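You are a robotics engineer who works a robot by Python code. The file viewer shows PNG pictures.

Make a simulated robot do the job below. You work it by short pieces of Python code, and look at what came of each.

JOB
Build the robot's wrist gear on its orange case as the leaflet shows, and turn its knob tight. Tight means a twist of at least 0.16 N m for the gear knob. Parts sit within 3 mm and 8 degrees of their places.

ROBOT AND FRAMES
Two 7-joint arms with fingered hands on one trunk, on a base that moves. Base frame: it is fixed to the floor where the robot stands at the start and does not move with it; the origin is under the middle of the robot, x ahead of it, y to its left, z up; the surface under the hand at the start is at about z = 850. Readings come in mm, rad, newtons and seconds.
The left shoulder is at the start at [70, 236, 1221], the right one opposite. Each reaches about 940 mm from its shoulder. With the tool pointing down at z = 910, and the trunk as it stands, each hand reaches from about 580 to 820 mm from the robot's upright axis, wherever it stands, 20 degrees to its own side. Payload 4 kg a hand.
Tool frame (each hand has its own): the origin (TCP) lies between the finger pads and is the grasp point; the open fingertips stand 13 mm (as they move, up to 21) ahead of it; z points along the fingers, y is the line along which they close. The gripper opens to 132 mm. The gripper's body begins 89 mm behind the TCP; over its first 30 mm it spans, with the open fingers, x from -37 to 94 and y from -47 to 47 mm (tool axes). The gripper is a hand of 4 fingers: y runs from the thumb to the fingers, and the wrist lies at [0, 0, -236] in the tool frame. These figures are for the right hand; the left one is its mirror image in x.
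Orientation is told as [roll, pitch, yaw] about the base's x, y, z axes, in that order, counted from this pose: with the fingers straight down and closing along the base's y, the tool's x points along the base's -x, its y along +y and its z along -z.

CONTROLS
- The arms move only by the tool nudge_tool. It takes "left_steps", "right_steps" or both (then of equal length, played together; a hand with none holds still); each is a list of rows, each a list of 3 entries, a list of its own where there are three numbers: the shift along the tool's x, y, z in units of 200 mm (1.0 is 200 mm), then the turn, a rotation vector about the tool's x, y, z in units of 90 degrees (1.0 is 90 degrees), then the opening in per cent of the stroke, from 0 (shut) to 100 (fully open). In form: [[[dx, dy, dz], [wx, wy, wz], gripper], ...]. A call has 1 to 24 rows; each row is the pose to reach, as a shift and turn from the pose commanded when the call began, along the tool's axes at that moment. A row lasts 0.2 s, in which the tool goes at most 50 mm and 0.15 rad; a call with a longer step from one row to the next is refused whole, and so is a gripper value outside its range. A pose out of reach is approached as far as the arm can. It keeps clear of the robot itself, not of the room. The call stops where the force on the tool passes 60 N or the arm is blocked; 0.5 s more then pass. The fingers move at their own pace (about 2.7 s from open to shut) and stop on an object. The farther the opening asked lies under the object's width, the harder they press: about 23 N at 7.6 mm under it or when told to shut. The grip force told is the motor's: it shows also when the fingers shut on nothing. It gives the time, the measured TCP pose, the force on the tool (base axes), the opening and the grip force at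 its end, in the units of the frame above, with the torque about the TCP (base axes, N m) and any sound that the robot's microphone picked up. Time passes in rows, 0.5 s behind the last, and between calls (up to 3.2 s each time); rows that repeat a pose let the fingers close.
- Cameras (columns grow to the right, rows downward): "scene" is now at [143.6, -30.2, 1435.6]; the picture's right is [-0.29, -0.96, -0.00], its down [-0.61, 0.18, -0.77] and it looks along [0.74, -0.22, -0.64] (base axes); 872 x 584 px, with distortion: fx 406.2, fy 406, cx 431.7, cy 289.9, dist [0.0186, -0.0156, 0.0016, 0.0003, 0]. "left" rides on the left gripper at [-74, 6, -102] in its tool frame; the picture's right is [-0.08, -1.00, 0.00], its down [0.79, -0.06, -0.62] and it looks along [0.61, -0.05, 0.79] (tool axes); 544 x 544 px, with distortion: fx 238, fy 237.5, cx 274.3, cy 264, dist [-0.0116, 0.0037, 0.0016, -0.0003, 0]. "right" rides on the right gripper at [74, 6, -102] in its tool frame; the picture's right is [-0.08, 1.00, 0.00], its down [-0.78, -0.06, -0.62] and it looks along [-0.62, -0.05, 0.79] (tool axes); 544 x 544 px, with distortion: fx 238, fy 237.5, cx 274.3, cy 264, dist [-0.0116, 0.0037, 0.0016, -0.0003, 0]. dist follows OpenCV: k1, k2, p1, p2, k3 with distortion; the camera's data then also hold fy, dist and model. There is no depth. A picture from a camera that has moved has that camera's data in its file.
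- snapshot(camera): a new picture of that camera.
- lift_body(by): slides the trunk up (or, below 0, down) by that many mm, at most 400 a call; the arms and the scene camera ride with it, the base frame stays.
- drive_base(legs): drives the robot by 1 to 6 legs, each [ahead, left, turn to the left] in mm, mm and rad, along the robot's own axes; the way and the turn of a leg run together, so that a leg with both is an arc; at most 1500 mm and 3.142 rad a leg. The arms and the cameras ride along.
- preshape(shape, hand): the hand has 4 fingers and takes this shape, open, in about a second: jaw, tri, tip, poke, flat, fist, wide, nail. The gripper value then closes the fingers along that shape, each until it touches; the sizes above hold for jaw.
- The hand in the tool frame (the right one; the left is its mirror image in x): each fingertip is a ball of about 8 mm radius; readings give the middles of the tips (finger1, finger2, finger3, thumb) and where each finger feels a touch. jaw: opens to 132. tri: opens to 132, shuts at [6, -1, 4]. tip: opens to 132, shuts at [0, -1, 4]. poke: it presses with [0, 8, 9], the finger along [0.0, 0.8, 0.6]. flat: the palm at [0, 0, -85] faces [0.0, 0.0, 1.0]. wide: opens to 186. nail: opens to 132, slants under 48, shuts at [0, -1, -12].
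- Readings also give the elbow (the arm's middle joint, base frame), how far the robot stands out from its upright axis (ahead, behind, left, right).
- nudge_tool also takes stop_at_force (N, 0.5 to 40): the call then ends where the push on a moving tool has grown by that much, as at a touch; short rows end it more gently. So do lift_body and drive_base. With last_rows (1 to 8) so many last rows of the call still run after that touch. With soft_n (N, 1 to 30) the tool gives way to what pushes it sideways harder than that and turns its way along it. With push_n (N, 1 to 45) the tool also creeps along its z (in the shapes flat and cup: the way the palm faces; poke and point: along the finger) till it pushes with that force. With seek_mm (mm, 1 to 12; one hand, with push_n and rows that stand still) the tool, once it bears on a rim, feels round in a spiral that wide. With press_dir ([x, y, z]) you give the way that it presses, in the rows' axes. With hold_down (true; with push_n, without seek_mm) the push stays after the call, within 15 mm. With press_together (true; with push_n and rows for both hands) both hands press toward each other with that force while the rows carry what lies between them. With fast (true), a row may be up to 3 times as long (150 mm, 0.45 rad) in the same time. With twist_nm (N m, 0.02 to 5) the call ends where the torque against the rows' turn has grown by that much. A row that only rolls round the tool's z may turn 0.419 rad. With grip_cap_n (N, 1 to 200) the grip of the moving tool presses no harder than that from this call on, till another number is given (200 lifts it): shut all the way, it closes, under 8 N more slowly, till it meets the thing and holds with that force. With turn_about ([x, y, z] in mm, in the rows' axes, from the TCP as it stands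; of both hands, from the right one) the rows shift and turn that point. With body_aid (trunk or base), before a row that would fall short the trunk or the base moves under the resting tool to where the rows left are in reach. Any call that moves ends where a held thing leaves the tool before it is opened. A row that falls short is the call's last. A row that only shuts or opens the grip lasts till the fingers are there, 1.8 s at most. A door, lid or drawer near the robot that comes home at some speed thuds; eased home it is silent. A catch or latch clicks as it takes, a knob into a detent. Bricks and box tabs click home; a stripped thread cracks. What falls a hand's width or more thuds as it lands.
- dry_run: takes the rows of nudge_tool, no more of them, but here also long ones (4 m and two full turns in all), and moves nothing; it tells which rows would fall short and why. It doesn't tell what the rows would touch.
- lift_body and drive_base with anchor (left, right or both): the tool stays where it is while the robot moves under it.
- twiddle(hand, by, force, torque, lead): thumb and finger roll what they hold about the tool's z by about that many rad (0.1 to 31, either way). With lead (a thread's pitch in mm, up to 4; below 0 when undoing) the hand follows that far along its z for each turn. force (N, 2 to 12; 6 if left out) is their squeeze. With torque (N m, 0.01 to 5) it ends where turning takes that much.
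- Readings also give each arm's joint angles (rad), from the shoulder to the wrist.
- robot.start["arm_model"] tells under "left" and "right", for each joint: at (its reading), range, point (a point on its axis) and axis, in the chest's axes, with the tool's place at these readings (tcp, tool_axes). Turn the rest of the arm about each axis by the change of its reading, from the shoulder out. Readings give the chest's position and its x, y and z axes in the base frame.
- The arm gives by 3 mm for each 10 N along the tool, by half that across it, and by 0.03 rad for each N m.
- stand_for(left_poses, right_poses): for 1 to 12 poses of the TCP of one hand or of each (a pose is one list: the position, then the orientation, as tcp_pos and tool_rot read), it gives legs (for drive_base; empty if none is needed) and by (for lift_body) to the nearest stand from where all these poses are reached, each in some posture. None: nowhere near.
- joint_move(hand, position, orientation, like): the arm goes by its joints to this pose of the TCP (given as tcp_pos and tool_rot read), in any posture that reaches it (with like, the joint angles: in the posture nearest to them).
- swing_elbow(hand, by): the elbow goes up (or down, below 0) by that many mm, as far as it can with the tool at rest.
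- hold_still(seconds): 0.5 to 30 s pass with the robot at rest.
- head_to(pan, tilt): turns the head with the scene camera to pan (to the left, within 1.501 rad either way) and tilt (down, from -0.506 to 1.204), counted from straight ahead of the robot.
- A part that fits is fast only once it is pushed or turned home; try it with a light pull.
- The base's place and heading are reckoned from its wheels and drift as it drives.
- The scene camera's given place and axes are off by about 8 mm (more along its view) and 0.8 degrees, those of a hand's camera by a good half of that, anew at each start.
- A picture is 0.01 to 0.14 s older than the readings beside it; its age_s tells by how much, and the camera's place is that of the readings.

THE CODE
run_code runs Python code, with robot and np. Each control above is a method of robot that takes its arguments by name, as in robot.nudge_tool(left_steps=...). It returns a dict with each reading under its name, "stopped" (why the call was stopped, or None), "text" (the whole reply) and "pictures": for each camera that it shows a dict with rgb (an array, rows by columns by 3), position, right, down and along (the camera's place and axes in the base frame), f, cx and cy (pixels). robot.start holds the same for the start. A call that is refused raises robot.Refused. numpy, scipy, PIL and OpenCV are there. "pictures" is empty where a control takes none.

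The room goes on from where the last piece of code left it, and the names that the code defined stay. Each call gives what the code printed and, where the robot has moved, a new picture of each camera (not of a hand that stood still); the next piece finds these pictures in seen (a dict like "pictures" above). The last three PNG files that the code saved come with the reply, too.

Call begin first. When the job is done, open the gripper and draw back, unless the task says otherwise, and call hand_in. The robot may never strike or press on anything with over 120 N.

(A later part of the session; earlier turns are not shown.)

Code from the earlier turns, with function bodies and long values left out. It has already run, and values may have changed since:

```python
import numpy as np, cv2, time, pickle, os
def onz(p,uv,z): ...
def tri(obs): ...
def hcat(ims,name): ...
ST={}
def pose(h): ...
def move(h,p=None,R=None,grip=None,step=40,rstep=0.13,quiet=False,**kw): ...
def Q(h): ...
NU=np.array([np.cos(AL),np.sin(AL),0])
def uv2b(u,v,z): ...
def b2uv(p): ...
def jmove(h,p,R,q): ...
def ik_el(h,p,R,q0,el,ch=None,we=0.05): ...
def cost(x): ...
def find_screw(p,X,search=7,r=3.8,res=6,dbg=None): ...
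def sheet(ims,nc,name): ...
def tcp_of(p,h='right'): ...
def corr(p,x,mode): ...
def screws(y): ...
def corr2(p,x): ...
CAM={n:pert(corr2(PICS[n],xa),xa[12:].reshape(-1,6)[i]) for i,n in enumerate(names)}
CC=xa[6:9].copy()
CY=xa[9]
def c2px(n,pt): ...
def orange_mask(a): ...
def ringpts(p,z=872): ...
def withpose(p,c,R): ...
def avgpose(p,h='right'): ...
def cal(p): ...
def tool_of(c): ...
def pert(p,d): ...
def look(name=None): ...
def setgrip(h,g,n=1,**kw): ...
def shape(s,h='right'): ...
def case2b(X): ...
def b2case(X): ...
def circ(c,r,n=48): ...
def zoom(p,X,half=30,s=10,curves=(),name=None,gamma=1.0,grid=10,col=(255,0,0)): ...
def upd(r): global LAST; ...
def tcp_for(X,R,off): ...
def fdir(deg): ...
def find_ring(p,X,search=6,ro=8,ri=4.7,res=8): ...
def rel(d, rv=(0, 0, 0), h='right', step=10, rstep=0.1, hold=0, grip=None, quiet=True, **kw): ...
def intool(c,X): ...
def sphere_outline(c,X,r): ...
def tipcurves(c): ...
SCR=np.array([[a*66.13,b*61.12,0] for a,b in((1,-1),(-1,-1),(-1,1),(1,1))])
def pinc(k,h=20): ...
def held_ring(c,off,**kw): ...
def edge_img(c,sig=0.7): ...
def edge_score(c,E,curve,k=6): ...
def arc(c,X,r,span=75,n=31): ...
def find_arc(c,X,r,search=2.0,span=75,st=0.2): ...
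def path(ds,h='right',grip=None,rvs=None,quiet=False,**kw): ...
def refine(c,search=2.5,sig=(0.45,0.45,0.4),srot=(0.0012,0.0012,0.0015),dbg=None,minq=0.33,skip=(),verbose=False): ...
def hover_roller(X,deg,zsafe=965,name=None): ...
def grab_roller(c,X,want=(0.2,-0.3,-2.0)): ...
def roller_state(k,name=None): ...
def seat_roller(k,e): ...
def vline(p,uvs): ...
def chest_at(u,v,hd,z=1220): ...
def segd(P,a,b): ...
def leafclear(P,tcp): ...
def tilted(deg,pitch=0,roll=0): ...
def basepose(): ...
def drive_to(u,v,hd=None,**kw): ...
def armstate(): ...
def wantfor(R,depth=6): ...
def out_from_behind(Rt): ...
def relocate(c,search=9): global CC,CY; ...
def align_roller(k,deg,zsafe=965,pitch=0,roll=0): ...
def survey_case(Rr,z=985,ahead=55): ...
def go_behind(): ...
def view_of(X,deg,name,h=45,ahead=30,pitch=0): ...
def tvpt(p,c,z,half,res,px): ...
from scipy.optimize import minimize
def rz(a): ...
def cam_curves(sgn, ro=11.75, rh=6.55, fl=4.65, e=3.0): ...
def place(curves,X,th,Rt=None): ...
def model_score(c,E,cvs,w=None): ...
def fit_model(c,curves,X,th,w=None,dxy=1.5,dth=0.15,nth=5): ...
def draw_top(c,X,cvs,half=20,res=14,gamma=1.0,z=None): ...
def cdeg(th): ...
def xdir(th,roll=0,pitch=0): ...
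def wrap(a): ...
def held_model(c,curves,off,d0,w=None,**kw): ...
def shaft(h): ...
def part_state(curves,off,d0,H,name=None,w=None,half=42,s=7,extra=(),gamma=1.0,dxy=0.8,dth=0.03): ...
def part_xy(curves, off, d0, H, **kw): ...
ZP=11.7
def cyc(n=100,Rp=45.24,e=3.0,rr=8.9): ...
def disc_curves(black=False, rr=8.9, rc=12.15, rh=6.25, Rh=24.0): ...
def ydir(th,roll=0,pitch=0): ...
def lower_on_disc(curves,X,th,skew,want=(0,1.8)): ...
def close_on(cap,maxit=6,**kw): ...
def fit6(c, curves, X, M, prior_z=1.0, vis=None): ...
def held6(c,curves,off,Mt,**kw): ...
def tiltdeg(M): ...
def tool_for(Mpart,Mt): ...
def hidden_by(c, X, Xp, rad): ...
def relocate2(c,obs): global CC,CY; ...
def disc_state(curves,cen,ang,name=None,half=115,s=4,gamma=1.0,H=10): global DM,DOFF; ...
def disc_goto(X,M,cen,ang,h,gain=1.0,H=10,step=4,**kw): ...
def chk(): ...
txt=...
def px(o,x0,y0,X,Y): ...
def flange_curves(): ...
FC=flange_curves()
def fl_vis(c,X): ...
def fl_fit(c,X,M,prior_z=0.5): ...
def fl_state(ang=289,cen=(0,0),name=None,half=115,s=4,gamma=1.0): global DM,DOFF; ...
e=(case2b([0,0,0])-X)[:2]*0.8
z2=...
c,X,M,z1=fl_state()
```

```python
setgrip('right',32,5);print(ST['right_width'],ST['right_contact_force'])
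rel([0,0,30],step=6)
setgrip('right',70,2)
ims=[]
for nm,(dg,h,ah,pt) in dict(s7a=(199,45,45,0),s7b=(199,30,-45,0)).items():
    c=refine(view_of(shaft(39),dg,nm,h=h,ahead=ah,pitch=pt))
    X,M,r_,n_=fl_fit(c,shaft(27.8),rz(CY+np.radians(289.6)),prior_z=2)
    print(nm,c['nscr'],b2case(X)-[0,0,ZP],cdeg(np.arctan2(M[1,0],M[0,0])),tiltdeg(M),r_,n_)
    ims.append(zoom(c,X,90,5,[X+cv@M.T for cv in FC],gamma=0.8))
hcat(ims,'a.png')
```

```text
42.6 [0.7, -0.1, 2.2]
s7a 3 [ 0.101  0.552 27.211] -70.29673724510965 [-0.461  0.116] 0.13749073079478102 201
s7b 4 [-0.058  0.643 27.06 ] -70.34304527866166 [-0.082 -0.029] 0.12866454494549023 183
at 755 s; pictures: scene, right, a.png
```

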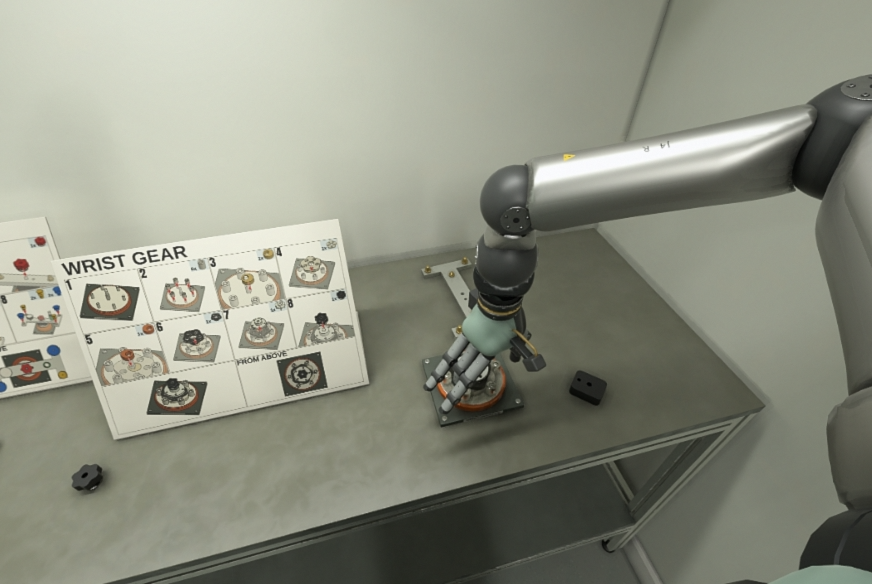

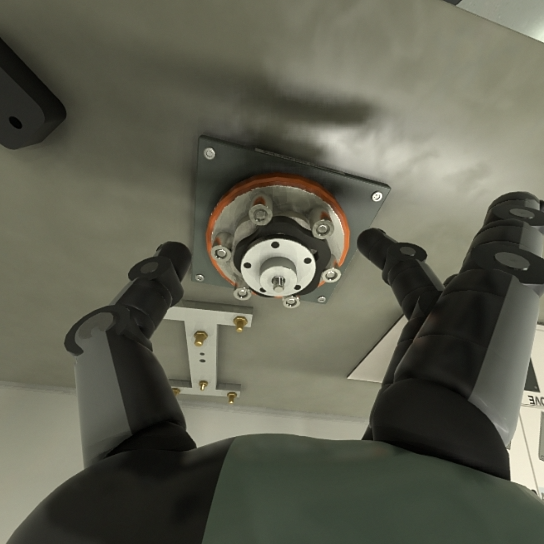

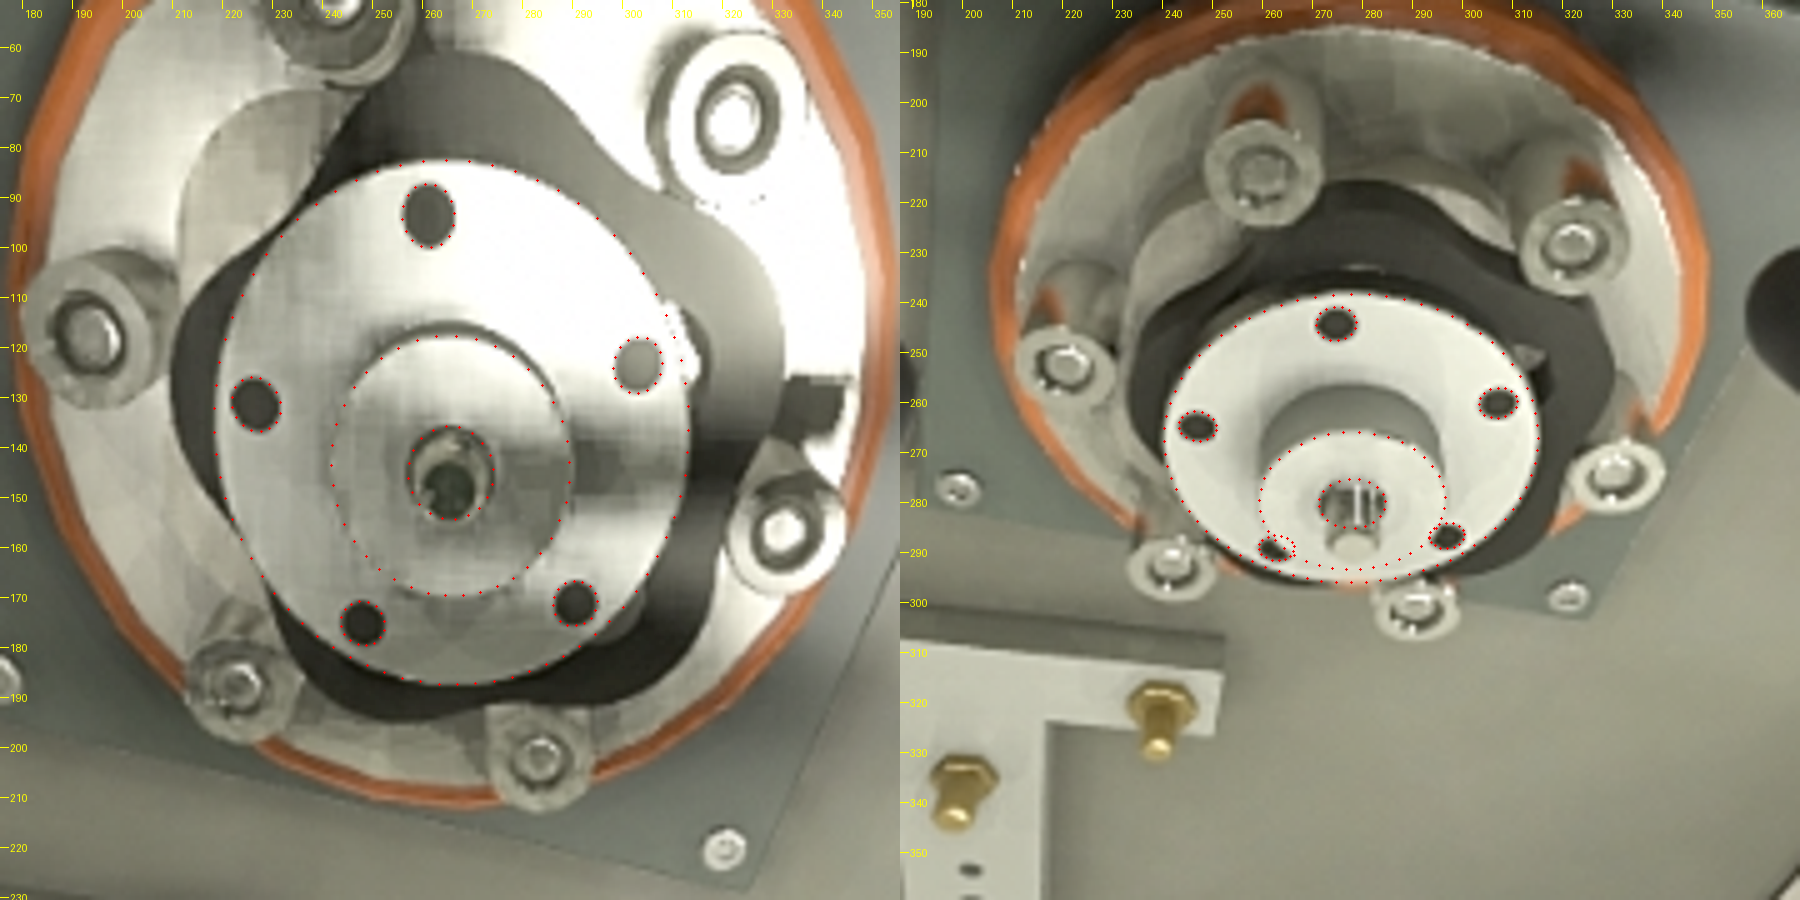

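```python
S,res=tri([(CAM['s7a'],(265.5,148.7)),(CAM['s7b'],(278.3,288.7))]);print(b2case(S)-[0,0,ZP],res)
S,res=tri([(refine(CAM['s7a']),(265.5,148.7)),(refine(CAM['s7b']),(278.3,288.7))]);print(b2case(S)-[0,0,ZP],res)
i=txt.find('def drive_to');print(txt[i:i+700])
i=txt.find('def armstate');print(txt[i:i+600])
p0,_=pose('right');move('right',[p0[0],p0[1],1000],None,step=20,quiet=True)
move('right',uv2b(560,-430,1000),fdir(200),step=30,quiet=True);armstate();print(basepose(),ST['stands out'] if 'stands out' in ST else [k for k in ST if 'stands' in k])
print(b2uv(ST['left_tcp_pos']),b2uv(ST['left_elbow']))
```

```text
[-0.62   0.714 46.072] [array([ 0.9, -0.1]), array([-0.7,  0.1])]
[-0.006  0.315 48.17 ] [array([ 0.1, -0. ]), array([-0.1,  0. ])]


  q [ 2.079  1.004 -2.105  2.257 -1.33   0.143  0.998] elbow [ 444. -687. 1377.] tcp [ 558.8 -430.4 1001.1] leaf clearance 296 chest z 1289.4
(np.float64(113.40441051166586), np.float64(-213.31769658540185), np.float64(8.36518380891002)) [522.0, 288.0, 536.0, 591.0]
[ 480.813  180.101 1270.   ] [ 185.097  253.368 1553.   ]
at 757 s; pictures: scene, right
```

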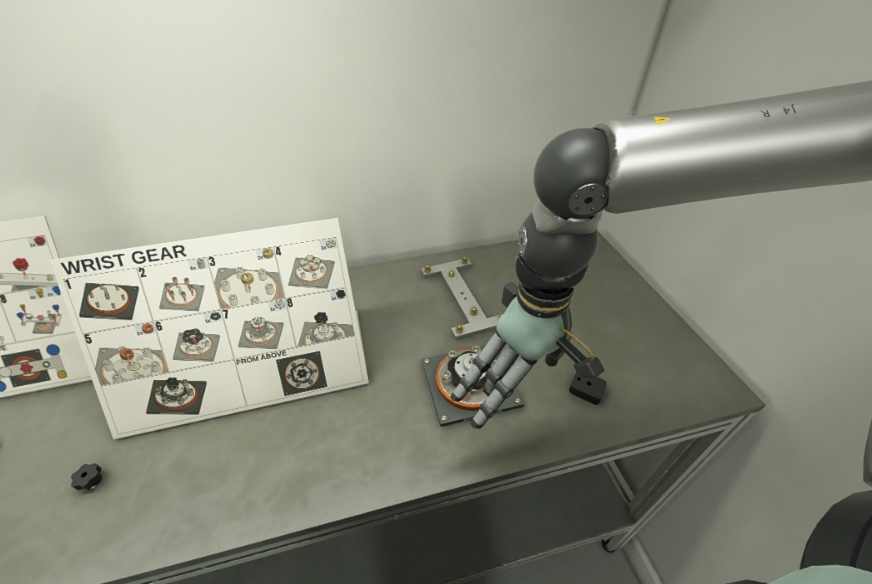

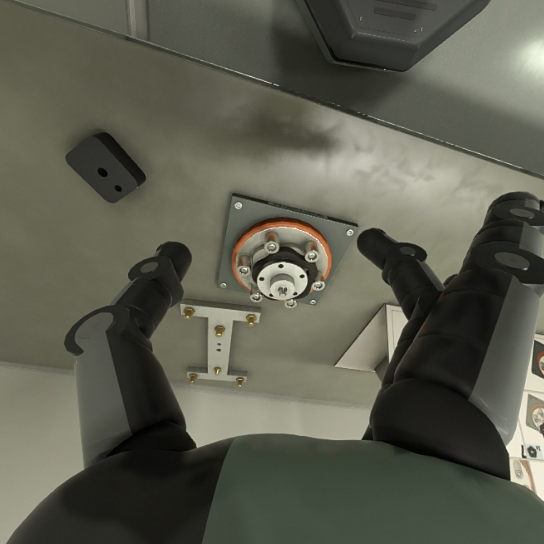

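```python
CC_old,CY_old=CC.copy(),CY
r=drive_to(90,-150,0);print(basepose(),r['stopped'])
if not r['stopped']:
    r=drive_to(90,470,0);print(basepose(),r['stopped'])
armstate()
```

```text
base [  87.9 -151.8    0. ] None
(np.float64(87.93629220854386), np.float64(-151.7662957069638), np.float64(0.0)) None
base [ 90.  482.4   0.1] None
(np.float64(89.96013415631013), np.float64(482.3665248154962), np.float64(0.05729577951308237)) None
  q [ 2.077  1.007 -2.105  2.255 -1.328  0.143  0.993] elbow [ 350.  -33. 1378.] tcp [501.1 201.6 999. ] leaf clearance 365 chest z 1288.2
at 763 s; pictures: scene, right, left
```

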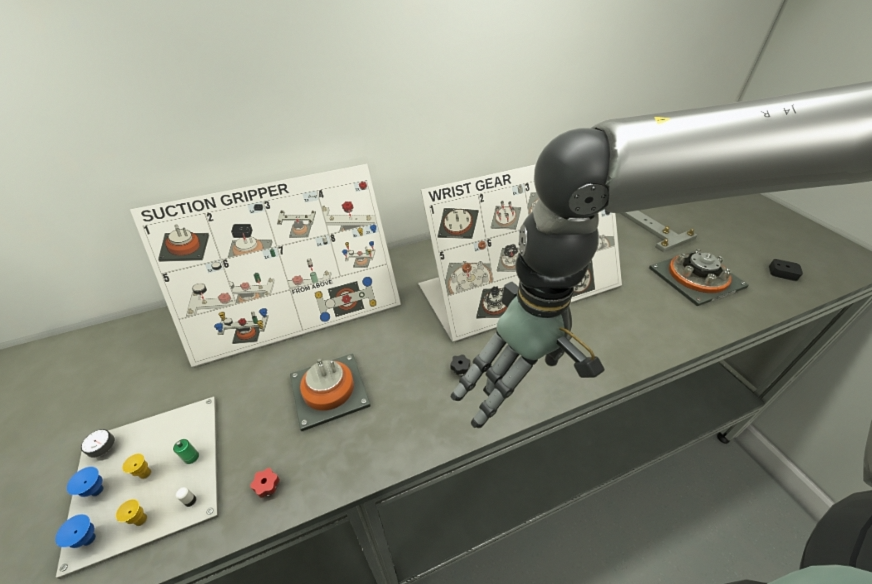

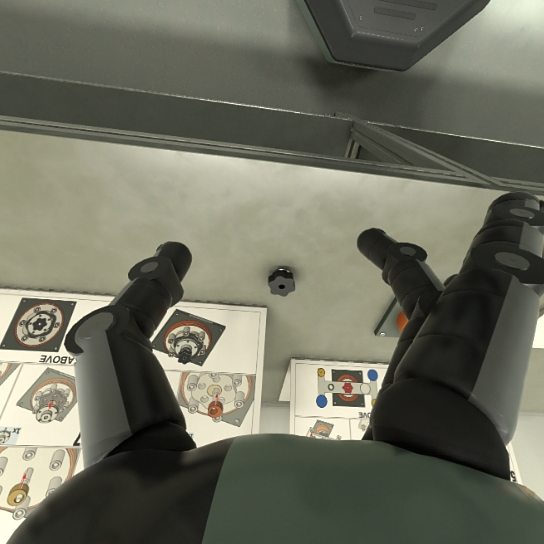

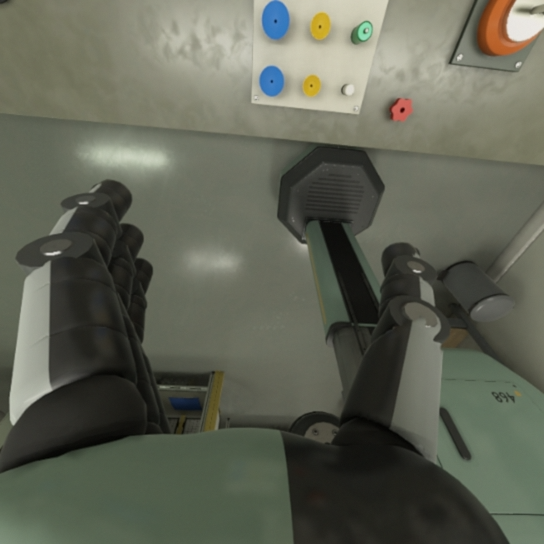

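```python
c=look('k0');K0=onz(c,(282,285),874);print(b2uv(K0))
c1=view_of(K0,185,'k1',h=45,ahead=-45);armstate()
c2=view_of(K0,185,'k2',h=50,ahead=20);armstate()
hcat([zoom(CAM[n],K0-[0,0,8],40,9,gamma=0.6) for n in('k1','k2')],'a.png')
```

```text
[638.07  230.568 874.   ]
  q [ 1.854  0.763 -2.143  1.868 -1.155  0.087  0.981] elbow [ 425.   25. 1347.] tcp [592.6 228.4 920.3] leaf clearance 272 chest z 1286.4
  q [ 1.819  0.637 -2.124  1.602 -1.161  0.18   0.855] elbow [ 450.   60. 1345.] tcp [657.1 232.5 925. ] leaf clearance 209 chest z 1286.4
at 766 s; pictures: scene, right, a.png
```

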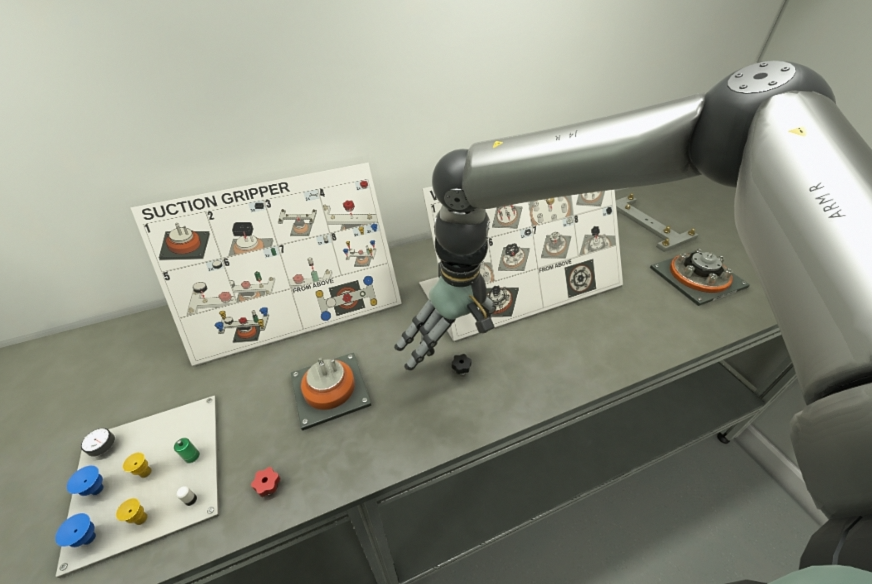

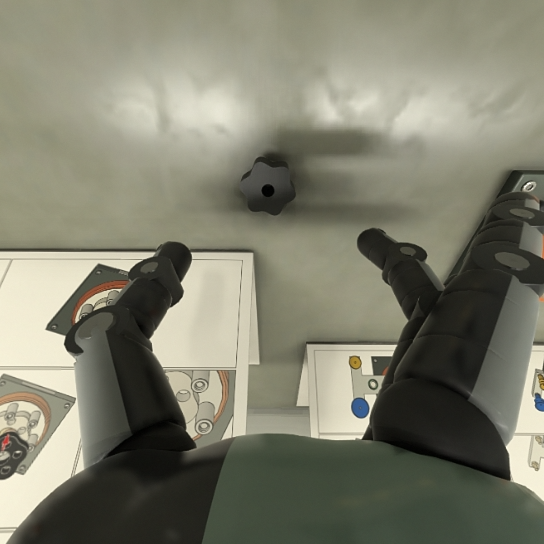

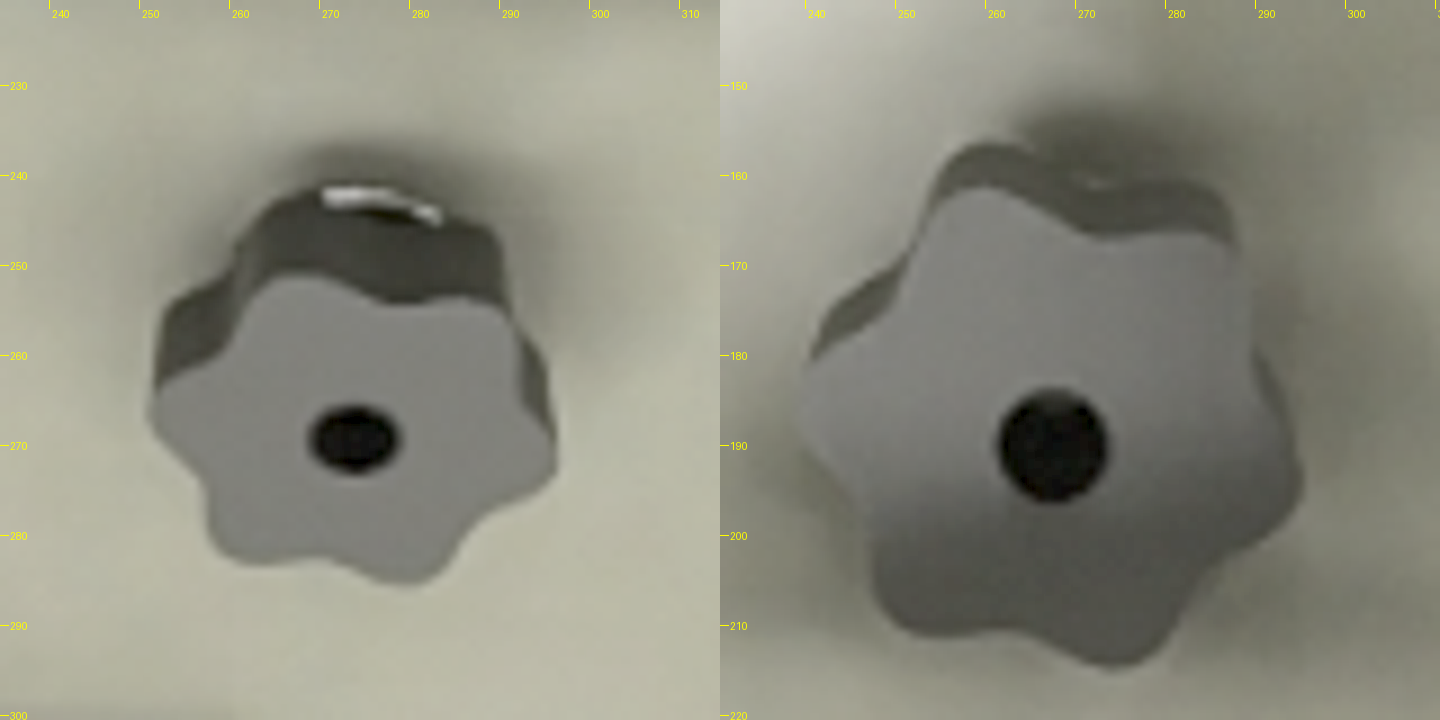

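```python
h1=(235+354/9-.5,221+439/9-.5);h2=(231+(1053-720)/9-.5,141+445/9-.5)
KX,res=tri([(CAM['k1'],h1),(CAM['k2'],h2)]);print(KX,b2uv(KX),res)
src='''
def knob_curves(rm=16.95,am=1.75,rh=4.1):
    a=np.linspace(0,2*np.pi,97)[:-1];r=rm+am*np.cos(6*a)
    return [np.c_[r*np.cos(a),r*np.sin(a),0*a],circ([0,0,0],rh,24)[:-1]]
'''
open('h28.py','w').write(src);exec(src)
KC=knob_curves()
ims=[]
for n in('k1','k2'):
    c=CAM[n];X,th,s=fit_model(c,KC,KX,CY,dxy=0.5,dth=0.52,nth=13)
    E=edge_img(c,0.7)
    o=minimize(lambda x:-model_score(c,E,place(knob_curves(*x[:3]),X+[x[3],x[4],0],th+x[5]/10)),[16.95,1.75,4.1,0,0,0],method='Nelder-Mead',options=dict(initial_simplex=np.vstack([[16.95,1.75,4.1,0,0,0],np.array([16.95,1.75,4.1,0,0,0])+0.3*np.eye(6)])))
    print(n,X,cdeg(th)%60,s,o.x,-o.fun)
    ims.append(zoom(c,X,40,9,place(KC,X,th)+place(KC[:1],X-[0,0,12],th)+[circ(np.r_[X[:2],851],11)],gamma=0.6))
hcat(ims,'a.png')
```

```text
[679.878  42.114 873.242] [641.533 229.003 873.242] [array([-0.4,  0. ]), array([ 0.5, -0. ])]
k1 [679.993  42.593 873.242] 49.32563916425377 1.538210494644953 [17.19   1.777  4.109  0.03  -0.051  0.02 ] 1.5575200560085092
k2 [680.005  41.765 873.242] 48.83645458029835 1.0658839908336661 [17.174  1.774  4.244  0.02  -0.04   0.093] 1.089901272999235
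at 766 s; pictures: a.png
```

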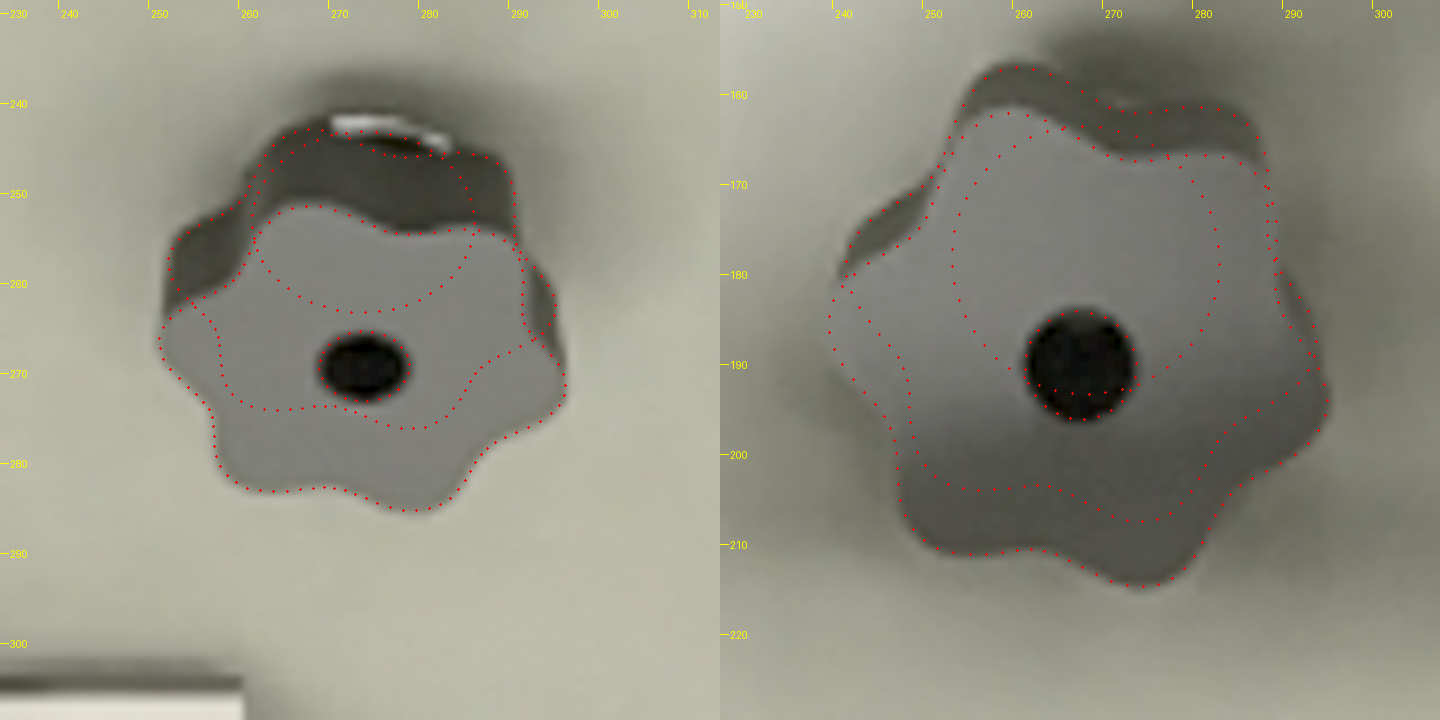

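```python
KC=knob_curves(17.15,1.77,4.15)
KTH=CY+np.radians(49.1)
Rg=fdir(199.1)
move('right',tcp_for(KX+[0,0,22],Rg,[0,0,0]),Rg,step=12,quiet=True,grip=36)
setgrip('right',36,4)
c=look();X,th,s=fit_model(c,KC,KX,KTH,dxy=1.5,dth=0.03);print(X,cdeg(th),s,intool(c,X),ST['right_width'])
want=np.array([0,0,-2.5]);t,R=tool_of(c)
rel(R@(intool(c,X)-want),step=4,stop_at_force=2.5)
c=look();X,th,s=fit_model(c,KC,X,th,dxy=1,dth=0.03);t,R=tool_of(c)
print(X,cdeg(th),s,intool(c,X),'finger dir',cdeg(np.arctan2(R[1,1],R[0,1])),ST['right_fingertips'],ST['right_contact_force'])
zoom(c,X,70,7,place(KC,X,th)+tipcurves(c),name='a.png',gamma=0.7)
```

```text
[679.555  42.616 873.242] 49.219963522936865 1.2840874986384334 [ 0.858  1.164 20.157] 46.5
[680.055  42.9   873.242] 48.89430492562872 1.2199227330646882 [ 0.035  0.684 -2.102] finger dir -160.92402810059042 [[23.2, 103.0, -12.6], [-0.3, 31.5, 4.7], [-22.9, 102.6, -11.6], [-0.3, -33.4, 4.4]] [-0.1, 0.1, -0.3]
at 769 s; pictures: scene, right, a.png
```

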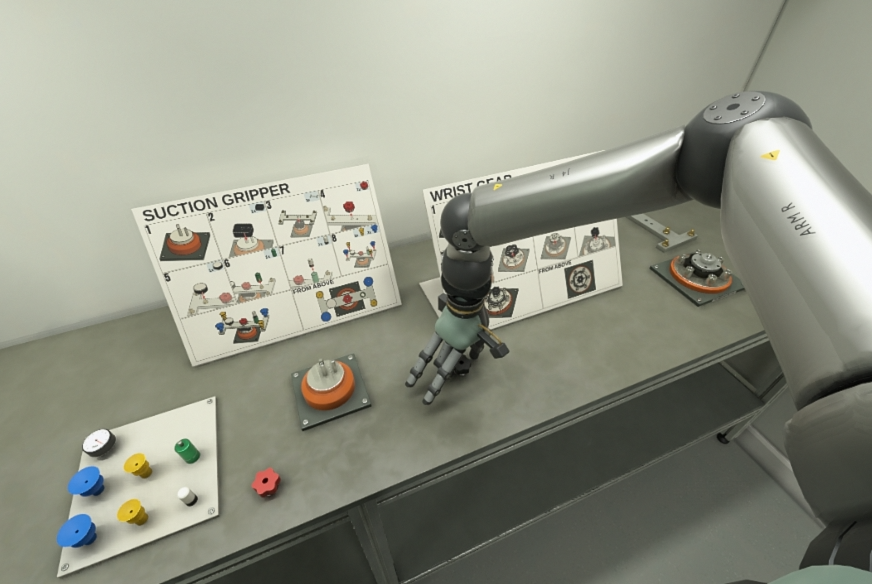

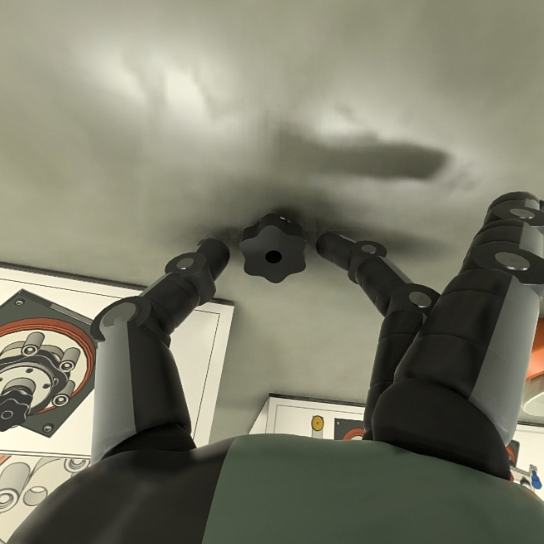

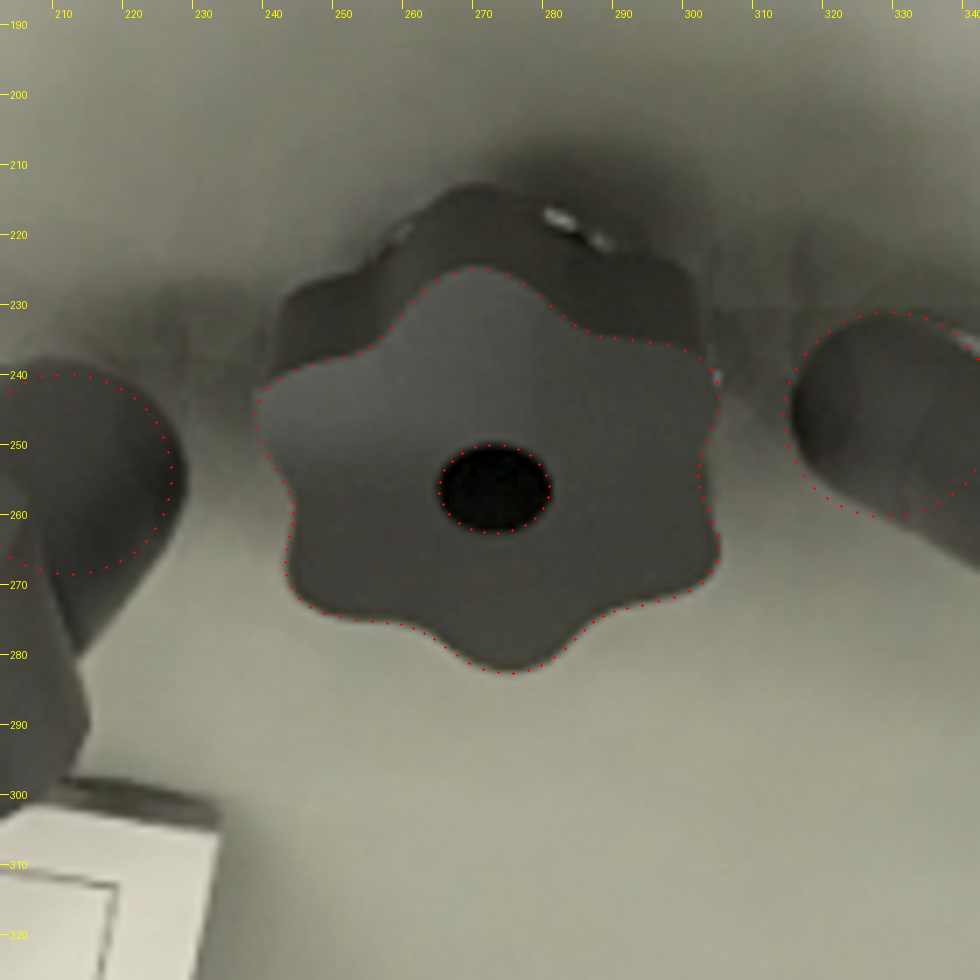

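```python
src='''
def kn_vis(c):
    t,R=tool_of(c);f=np.array(c['st']['right_fingertips']);o=c['position']
    def vis(P,uv):
        ok=np.ones(len(P),bool);v=P-o;L=np.linalg.norm(v,axis=1);v=v/L[:,None]
        for i,sg in((1,1),(3,-1)):
            for s in(0,6,12,18,24):
                B=t+R@(f[i]+[0,sg*s*0.7,-s*0.7]);d=(B-o)@v.T
                ok&=~((np.linalg.norm(o+v*d[:,None]-B,axis=1)<9.5)&(d<L+10))
        return ok
    return vis
def kn_fit(c,X,M,prior_z=0.05): return fit6(c,KC,X,M,prior_z=prior_z,vis=kn_vis(c))
def kn_zoom(c,X,M,half=60,s=7,extra=()):
    return zoom(c,X,half,s,[X+cv@M.T for cv in KC]+[X+(KC[0][::2]-[0,0,13.5])@M.T]+list(extra),gamma=0.7)
'''
open('h29.py','w').write(src);exec(src)
close_on(10)
c=look();X,th,s=fit_model(c,KC,X,th,dxy=1,dth=0.03);X,M,r_,n_=kn_fit(c,X,rz(th));t,R=tool_of(c)
print(X,cdeg(np.arctan2(M[1,0],M[0,0])),tiltdeg(M),r_,n_,'in tool',intool(c,X),ST['right_fingertips'],ST['right_contact_force'])
z1=kn_zoom(c,X,M);DOFF=intool(c,X);DM=R.T@M
rel([0,0,12],step=3,hold=2)
c=look();t,R=tool_of(c);X,M,r_,n_=kn_fit(c,t+R@DOFF,R@DM)
print(X,cdeg(np.arctan2(M[1,0],M[0,0])),tiltdeg(M),r_,n_,'in tool',intool(c,X),ST['right_fingertips'],ST['right_contact_force'],ST['right_width'])
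hcat([z1,kn_zoom(c,X,M)],'a.png')
```

```text
close w 26.9 gf 10.4 F [-0.1, -0.4, 0.2] ['right_touch: [-, [0.4, 15.1, 5.1], -, [-0.3, -15.9, 3.1]]']
  close w 26.4 gf 10.6 F [0.2, -0.5, 0.3] ['right_touch: [-, [0.0, 15.4, 5.4], -, [-0.3, -15.7, 2.7]]']
[680.169  41.843 873.245] 49.160543720131926 [-0.526 -0.356] 0.09963217359659082 92 in tool [ 0.012 -0.543 -1.822] [[22.9, 79.9, 3.4], [0.8, 19.8, 5.0], [-23.2, 85.9, 1.4], [-0.2, -23.0, 2.6]] [0.2, -0.5, 0.3]
[680.282  41.375 885.809] 49.06072115732189 [-0.452 -0.262] 0.09674877509435559 92 in tool [ 0.009 -0.543 -1.824] [[22.9, 79.9, 3.4], [0.8, 19.8, 5.0], [-23.2, 85.9, 1.4], [-0.2, -23.0, 2.6]] [-0.2, 0.3, -0.9] 26.4
at 773 s; pictures: scene, right, a.png
```

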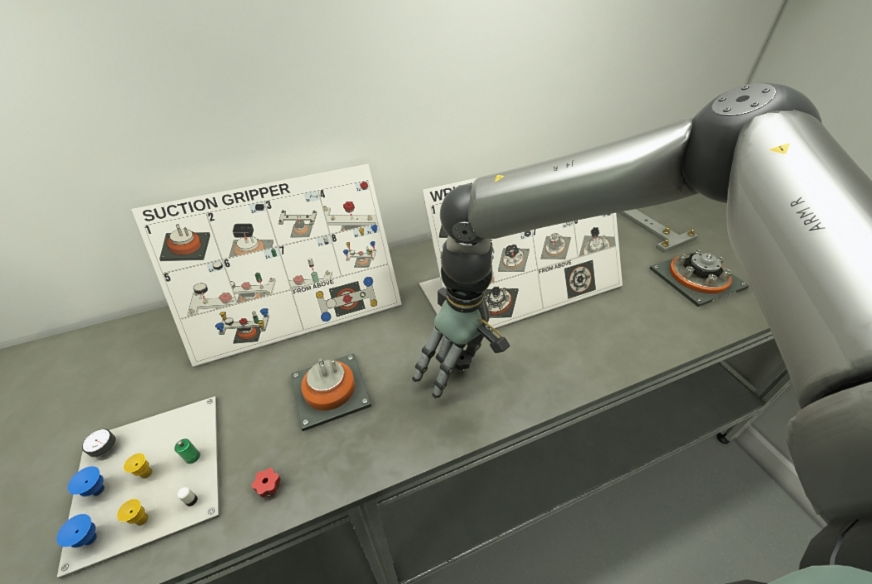

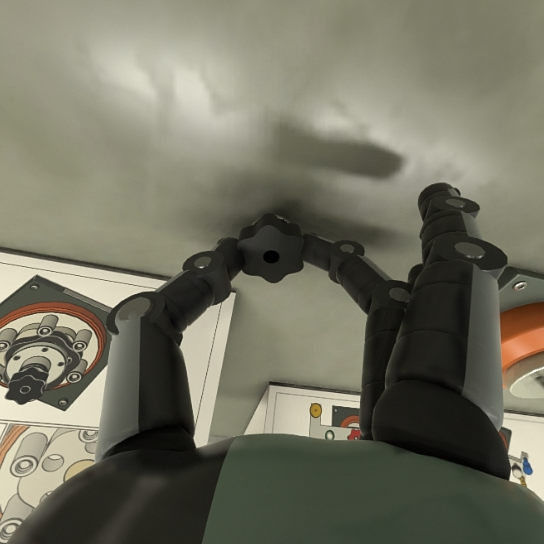

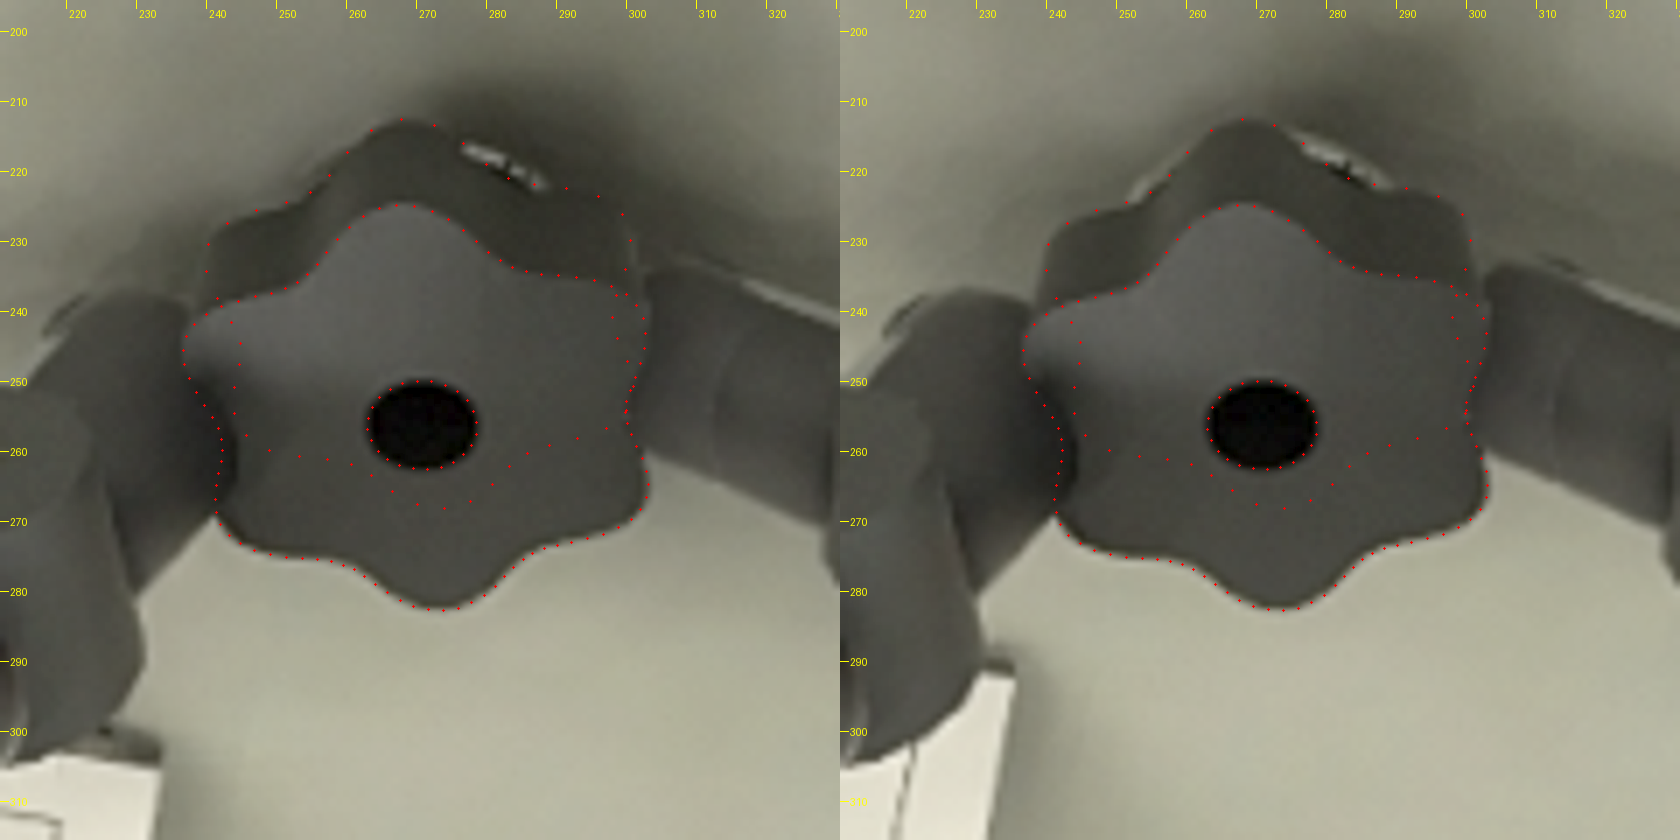

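```python
DOFF=intool(c,X);DM=R.T@M
move('right',uv2b(610,230,930),None,step=15,quiet=True)
move('right',uv2b(530,230,1000),None,step=20,quiet=True)
r=drive_to(100,-172,0);print(basepose(),r['stopped']);armstate()
move('right',np.r_[CC[:2],1000]+NU*20,fdir(199),step=18,quiet=True)
c=look('kc0');ok,dbg=relocate(c,search=16);print(ok,CC,CY,ST['right_width'])
zoom(c,np.r_[CC[:2],880],150,3,[circ(case2b(s),3.8,12) for s in SCR],name='a.png')
```

```text
base [ 103.4 -174.4    0. ] None
(np.float64(103.40921889457225), np.float64(-174.36161689894493), np.float64(0.0)) None
  q [ 2.053  0.878 -2.105  2.157 -1.279  0.162  0.89 ] elbow [ 393. -664. 1388.] tcp [ 541.3 -432.9 1000.4] leaf clearance 308 chest z 1291.4
  relocate [0, 1, 2, 3] shift [3.541 3.559] dyaw -0.0012 dz 0.22 res [ 0.1 -0.  -0.1  0.   0.1 -0.  -0.  -0. ]
True [ 530.757 -557.085  861.767] -1.85197142051024 26.3
at 782 s; pictures: scene, right, left, a.png
```

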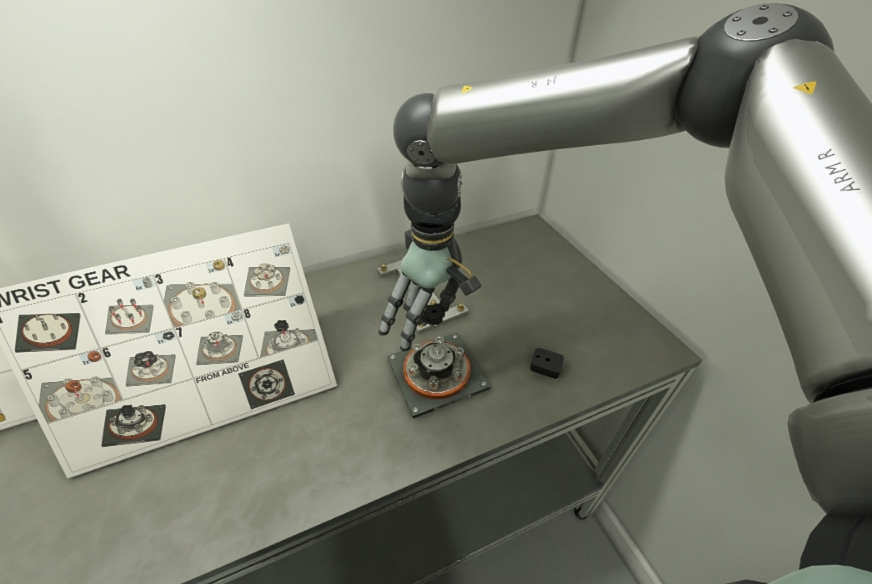

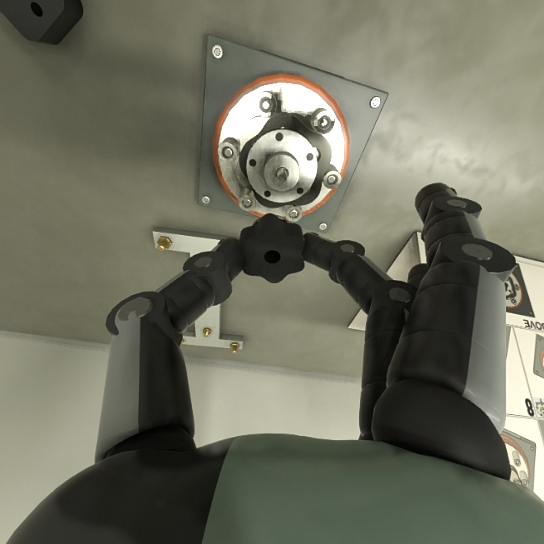

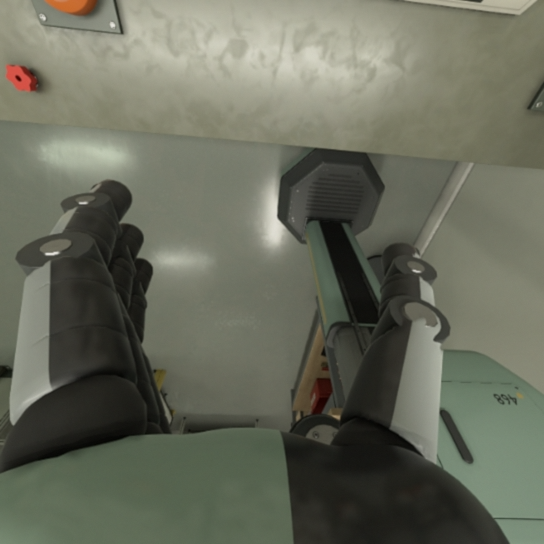

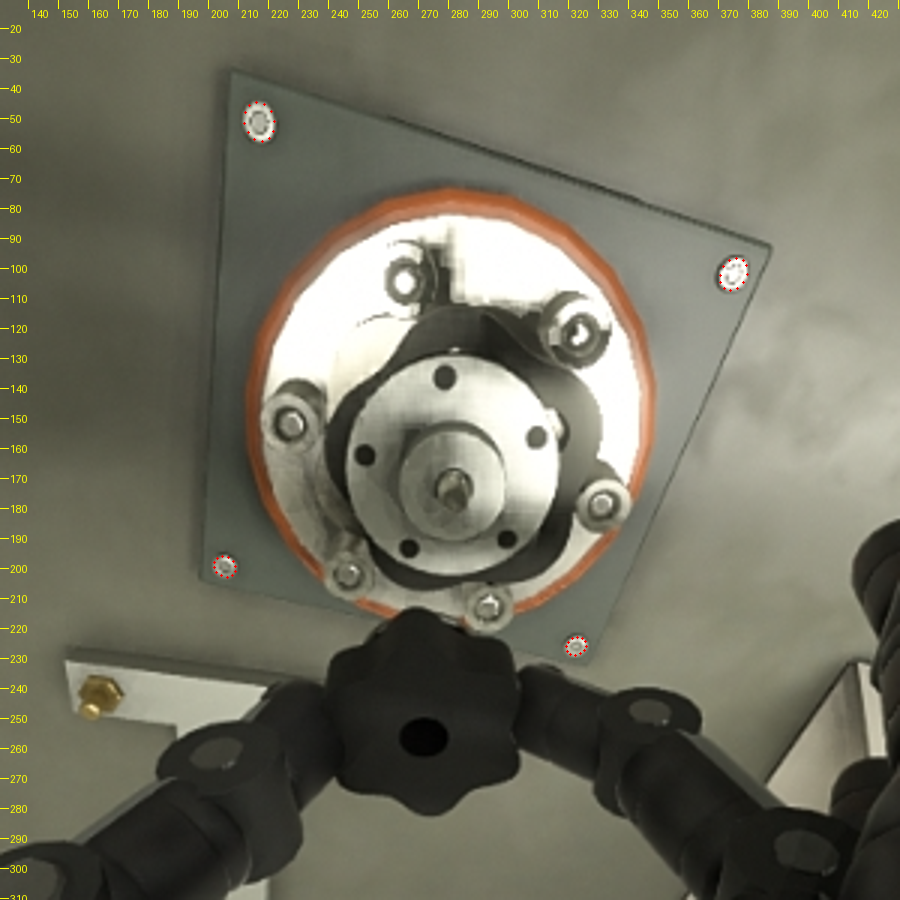

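```python
move('right',np.r_[CC[:2],985],fdir(199),step=15,quiet=True);armstate()
for dg in (250,300,345,375):
    move('right',np.r_[CC[:2],985],fdir(dg),rstep=0.12,quiet=True);print(dg);armstate()
c=look('kc1');print(relocate(c,search=4)[0],CC,CY)
t,R=tool_of(c);X,M,r_,n_=kn_fit(c,t+R@DOFF,R@DM);print(intool(c,X),r_,n_,tiltdeg(M))
```

```text
q [ 1.915  0.572 -2.082  1.651 -1.229  0.257  0.71 ] elbow [ 462. -578. 1383.] tcp [ 663.4 -386.7  985. ] leaf clearance 201 chest z 1292.8
250
  q [ 1.981  0.543 -2.19   1.66  -1.141  0.314 -0.15 ] elbow [ 458. -573. 1398.] tcp [ 664.7 -388.2  985.1] leaf clearance 201 chest z 1292.4
300
  q [ 1.984  0.539 -2.196  1.663 -1.141  0.314 -1.012] elbow [ 464. -569. 1401.] tcp [ 664.4 -388.2  984.9] leaf clearance 202 chest z 1292.1
345
  q [ 1.984  0.546 -2.185  1.663 -1.148  0.311 -1.806] elbow [ 461. -570. 1401.] tcp [ 664.9 -388.7  984.8] leaf clearance 202 chest z 1288.7
375
  q [ 1.986  0.541 -2.194  1.669 -1.138  0.307 -2.323] elbow [ 461. -568. 1402.] tcp [ 662.9 -388.2  985.2] leaf clearance 202 chest z 1291.8
  relocate [1, 2, 3] shift [-1.846  0.258] dyaw 0.0022 dz -0.27 res [ 0.1 -0.  -0.2 -0.   0.1  0.1]
True [ 528.912 -556.827  861.767] -1.849817187107248
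[-0.054  0.023 -1.825] 0.09914451153532142 90 [ 0.366 -0.743]
at 791 s; pictures: scene, right
```

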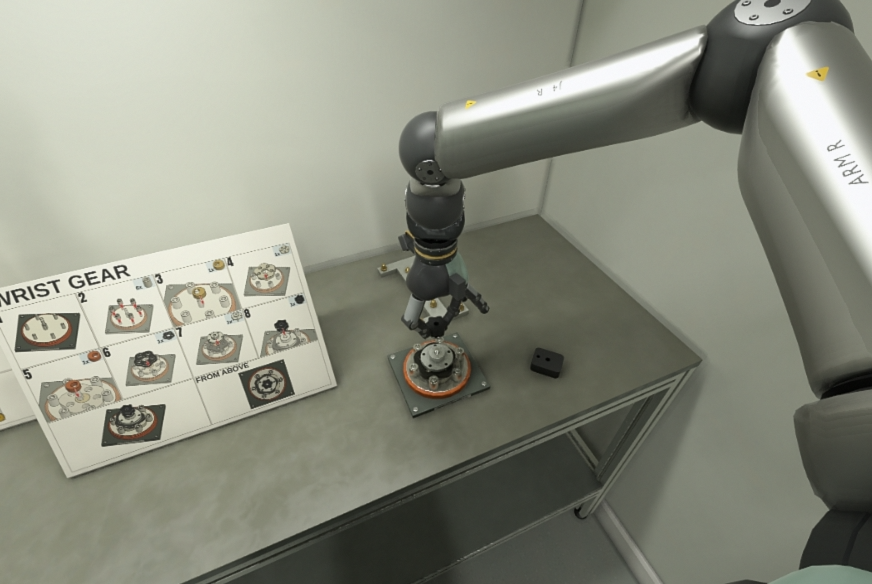

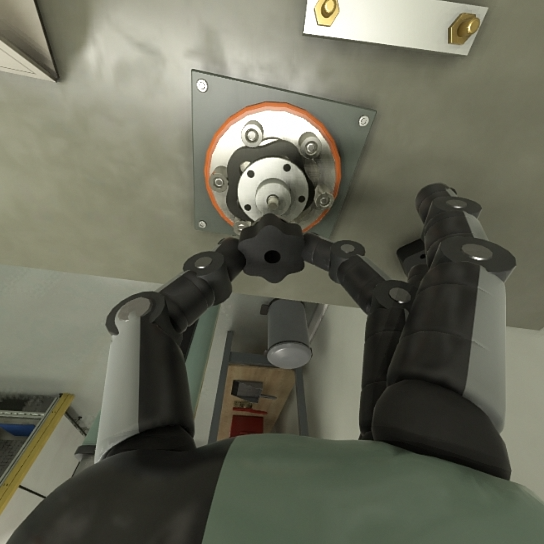

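```python
src='''
KH=22.2
def kn_state(name=None,half=110,s=4):
    global DOFF,DM
    c0=look(name);t,R=tool_of(c0);skip=[k for k in range(4) if hidden_by(c0,case2b(SCR[k]),t+R@DOFF,20)]
    c=refine(c0,skip=skip);t,R=tool_of(c);X,M,r_,n_=kn_fit(c,t+R@DOFF,R@DM)
    if r_<0.3 and n_>60: DOFF,DM=intool(c,X),R.T@M
    B=b2case(X-M[:,2]*KH)
    print('  scr',c['nscr'],'in tool',intool(c,X),'fit %.2f/%d'%(r_,n_),'| top xy',b2case(X)[:2],'bottom xy',B[:2],'h %.1f'%(B[2]-ZP),'ang %.1f'%cdeg(np.arctan2(M[1,0],M[0,0])),'tilt',np.degrees(rz(CY).T@M[:,2])[:2],'tooltilt',np.degrees(-rz(CY).T@R[:,2])[:2],'F',ST['right_contact_force'],'w',ST['right_width'])
    fl=[shaft(27.1)+cv@rz(CY+np.radians(289.7)).T for cv in FC[:2]+FC[3:]]
    return c,X,M,zoom(c,X-[0,0,20],half,s,[X+cv@M.T for cv in KC]+fl+[circ(case2b(pinc(k,20.3)),8,24) for k in range(6)],gamma=0.8)
'''
open('h30.py','w').write(src);exec(src)
DOFF=intool(c,X);DM=R.T@M
move('right',tcp_for(shaft(KH+64),fdir(375),DOFF),fdir(375),step=8,quiet=True)
c,X,M,z1=kn_state()
rel(case2b([0,0.2,ZP+KH+53])-X,step=3,stop_at_force=3)
c,X,M,z2=kn_state();hcat([z1,z2],'a.png')
```

```text
scr 3 in tool [-0.056  0.025 -1.827] fit 0.09/89 | top xy [-0.254 -0.747] bottom xy [-0.502 -0.986] h 64.4 ang -135.1 tilt [0.64  0.618] tooltilt [-0.165 -0.057] F [0.6, 0.0, 0.8] w 26.3
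  scr 3 in tool [-0.051 -0.004 -1.829] fit 0.11/87 | top xy [0.266 0.675] bottom xy [0.064 0.461] h 53.3 ang -135.0 tilt [0.521 0.553] tooltilt [-0.14 -0.12] F [-0.8, -0.1, -0.2] w 26.3
at 794 s; pictures: scene, right, a.png
```

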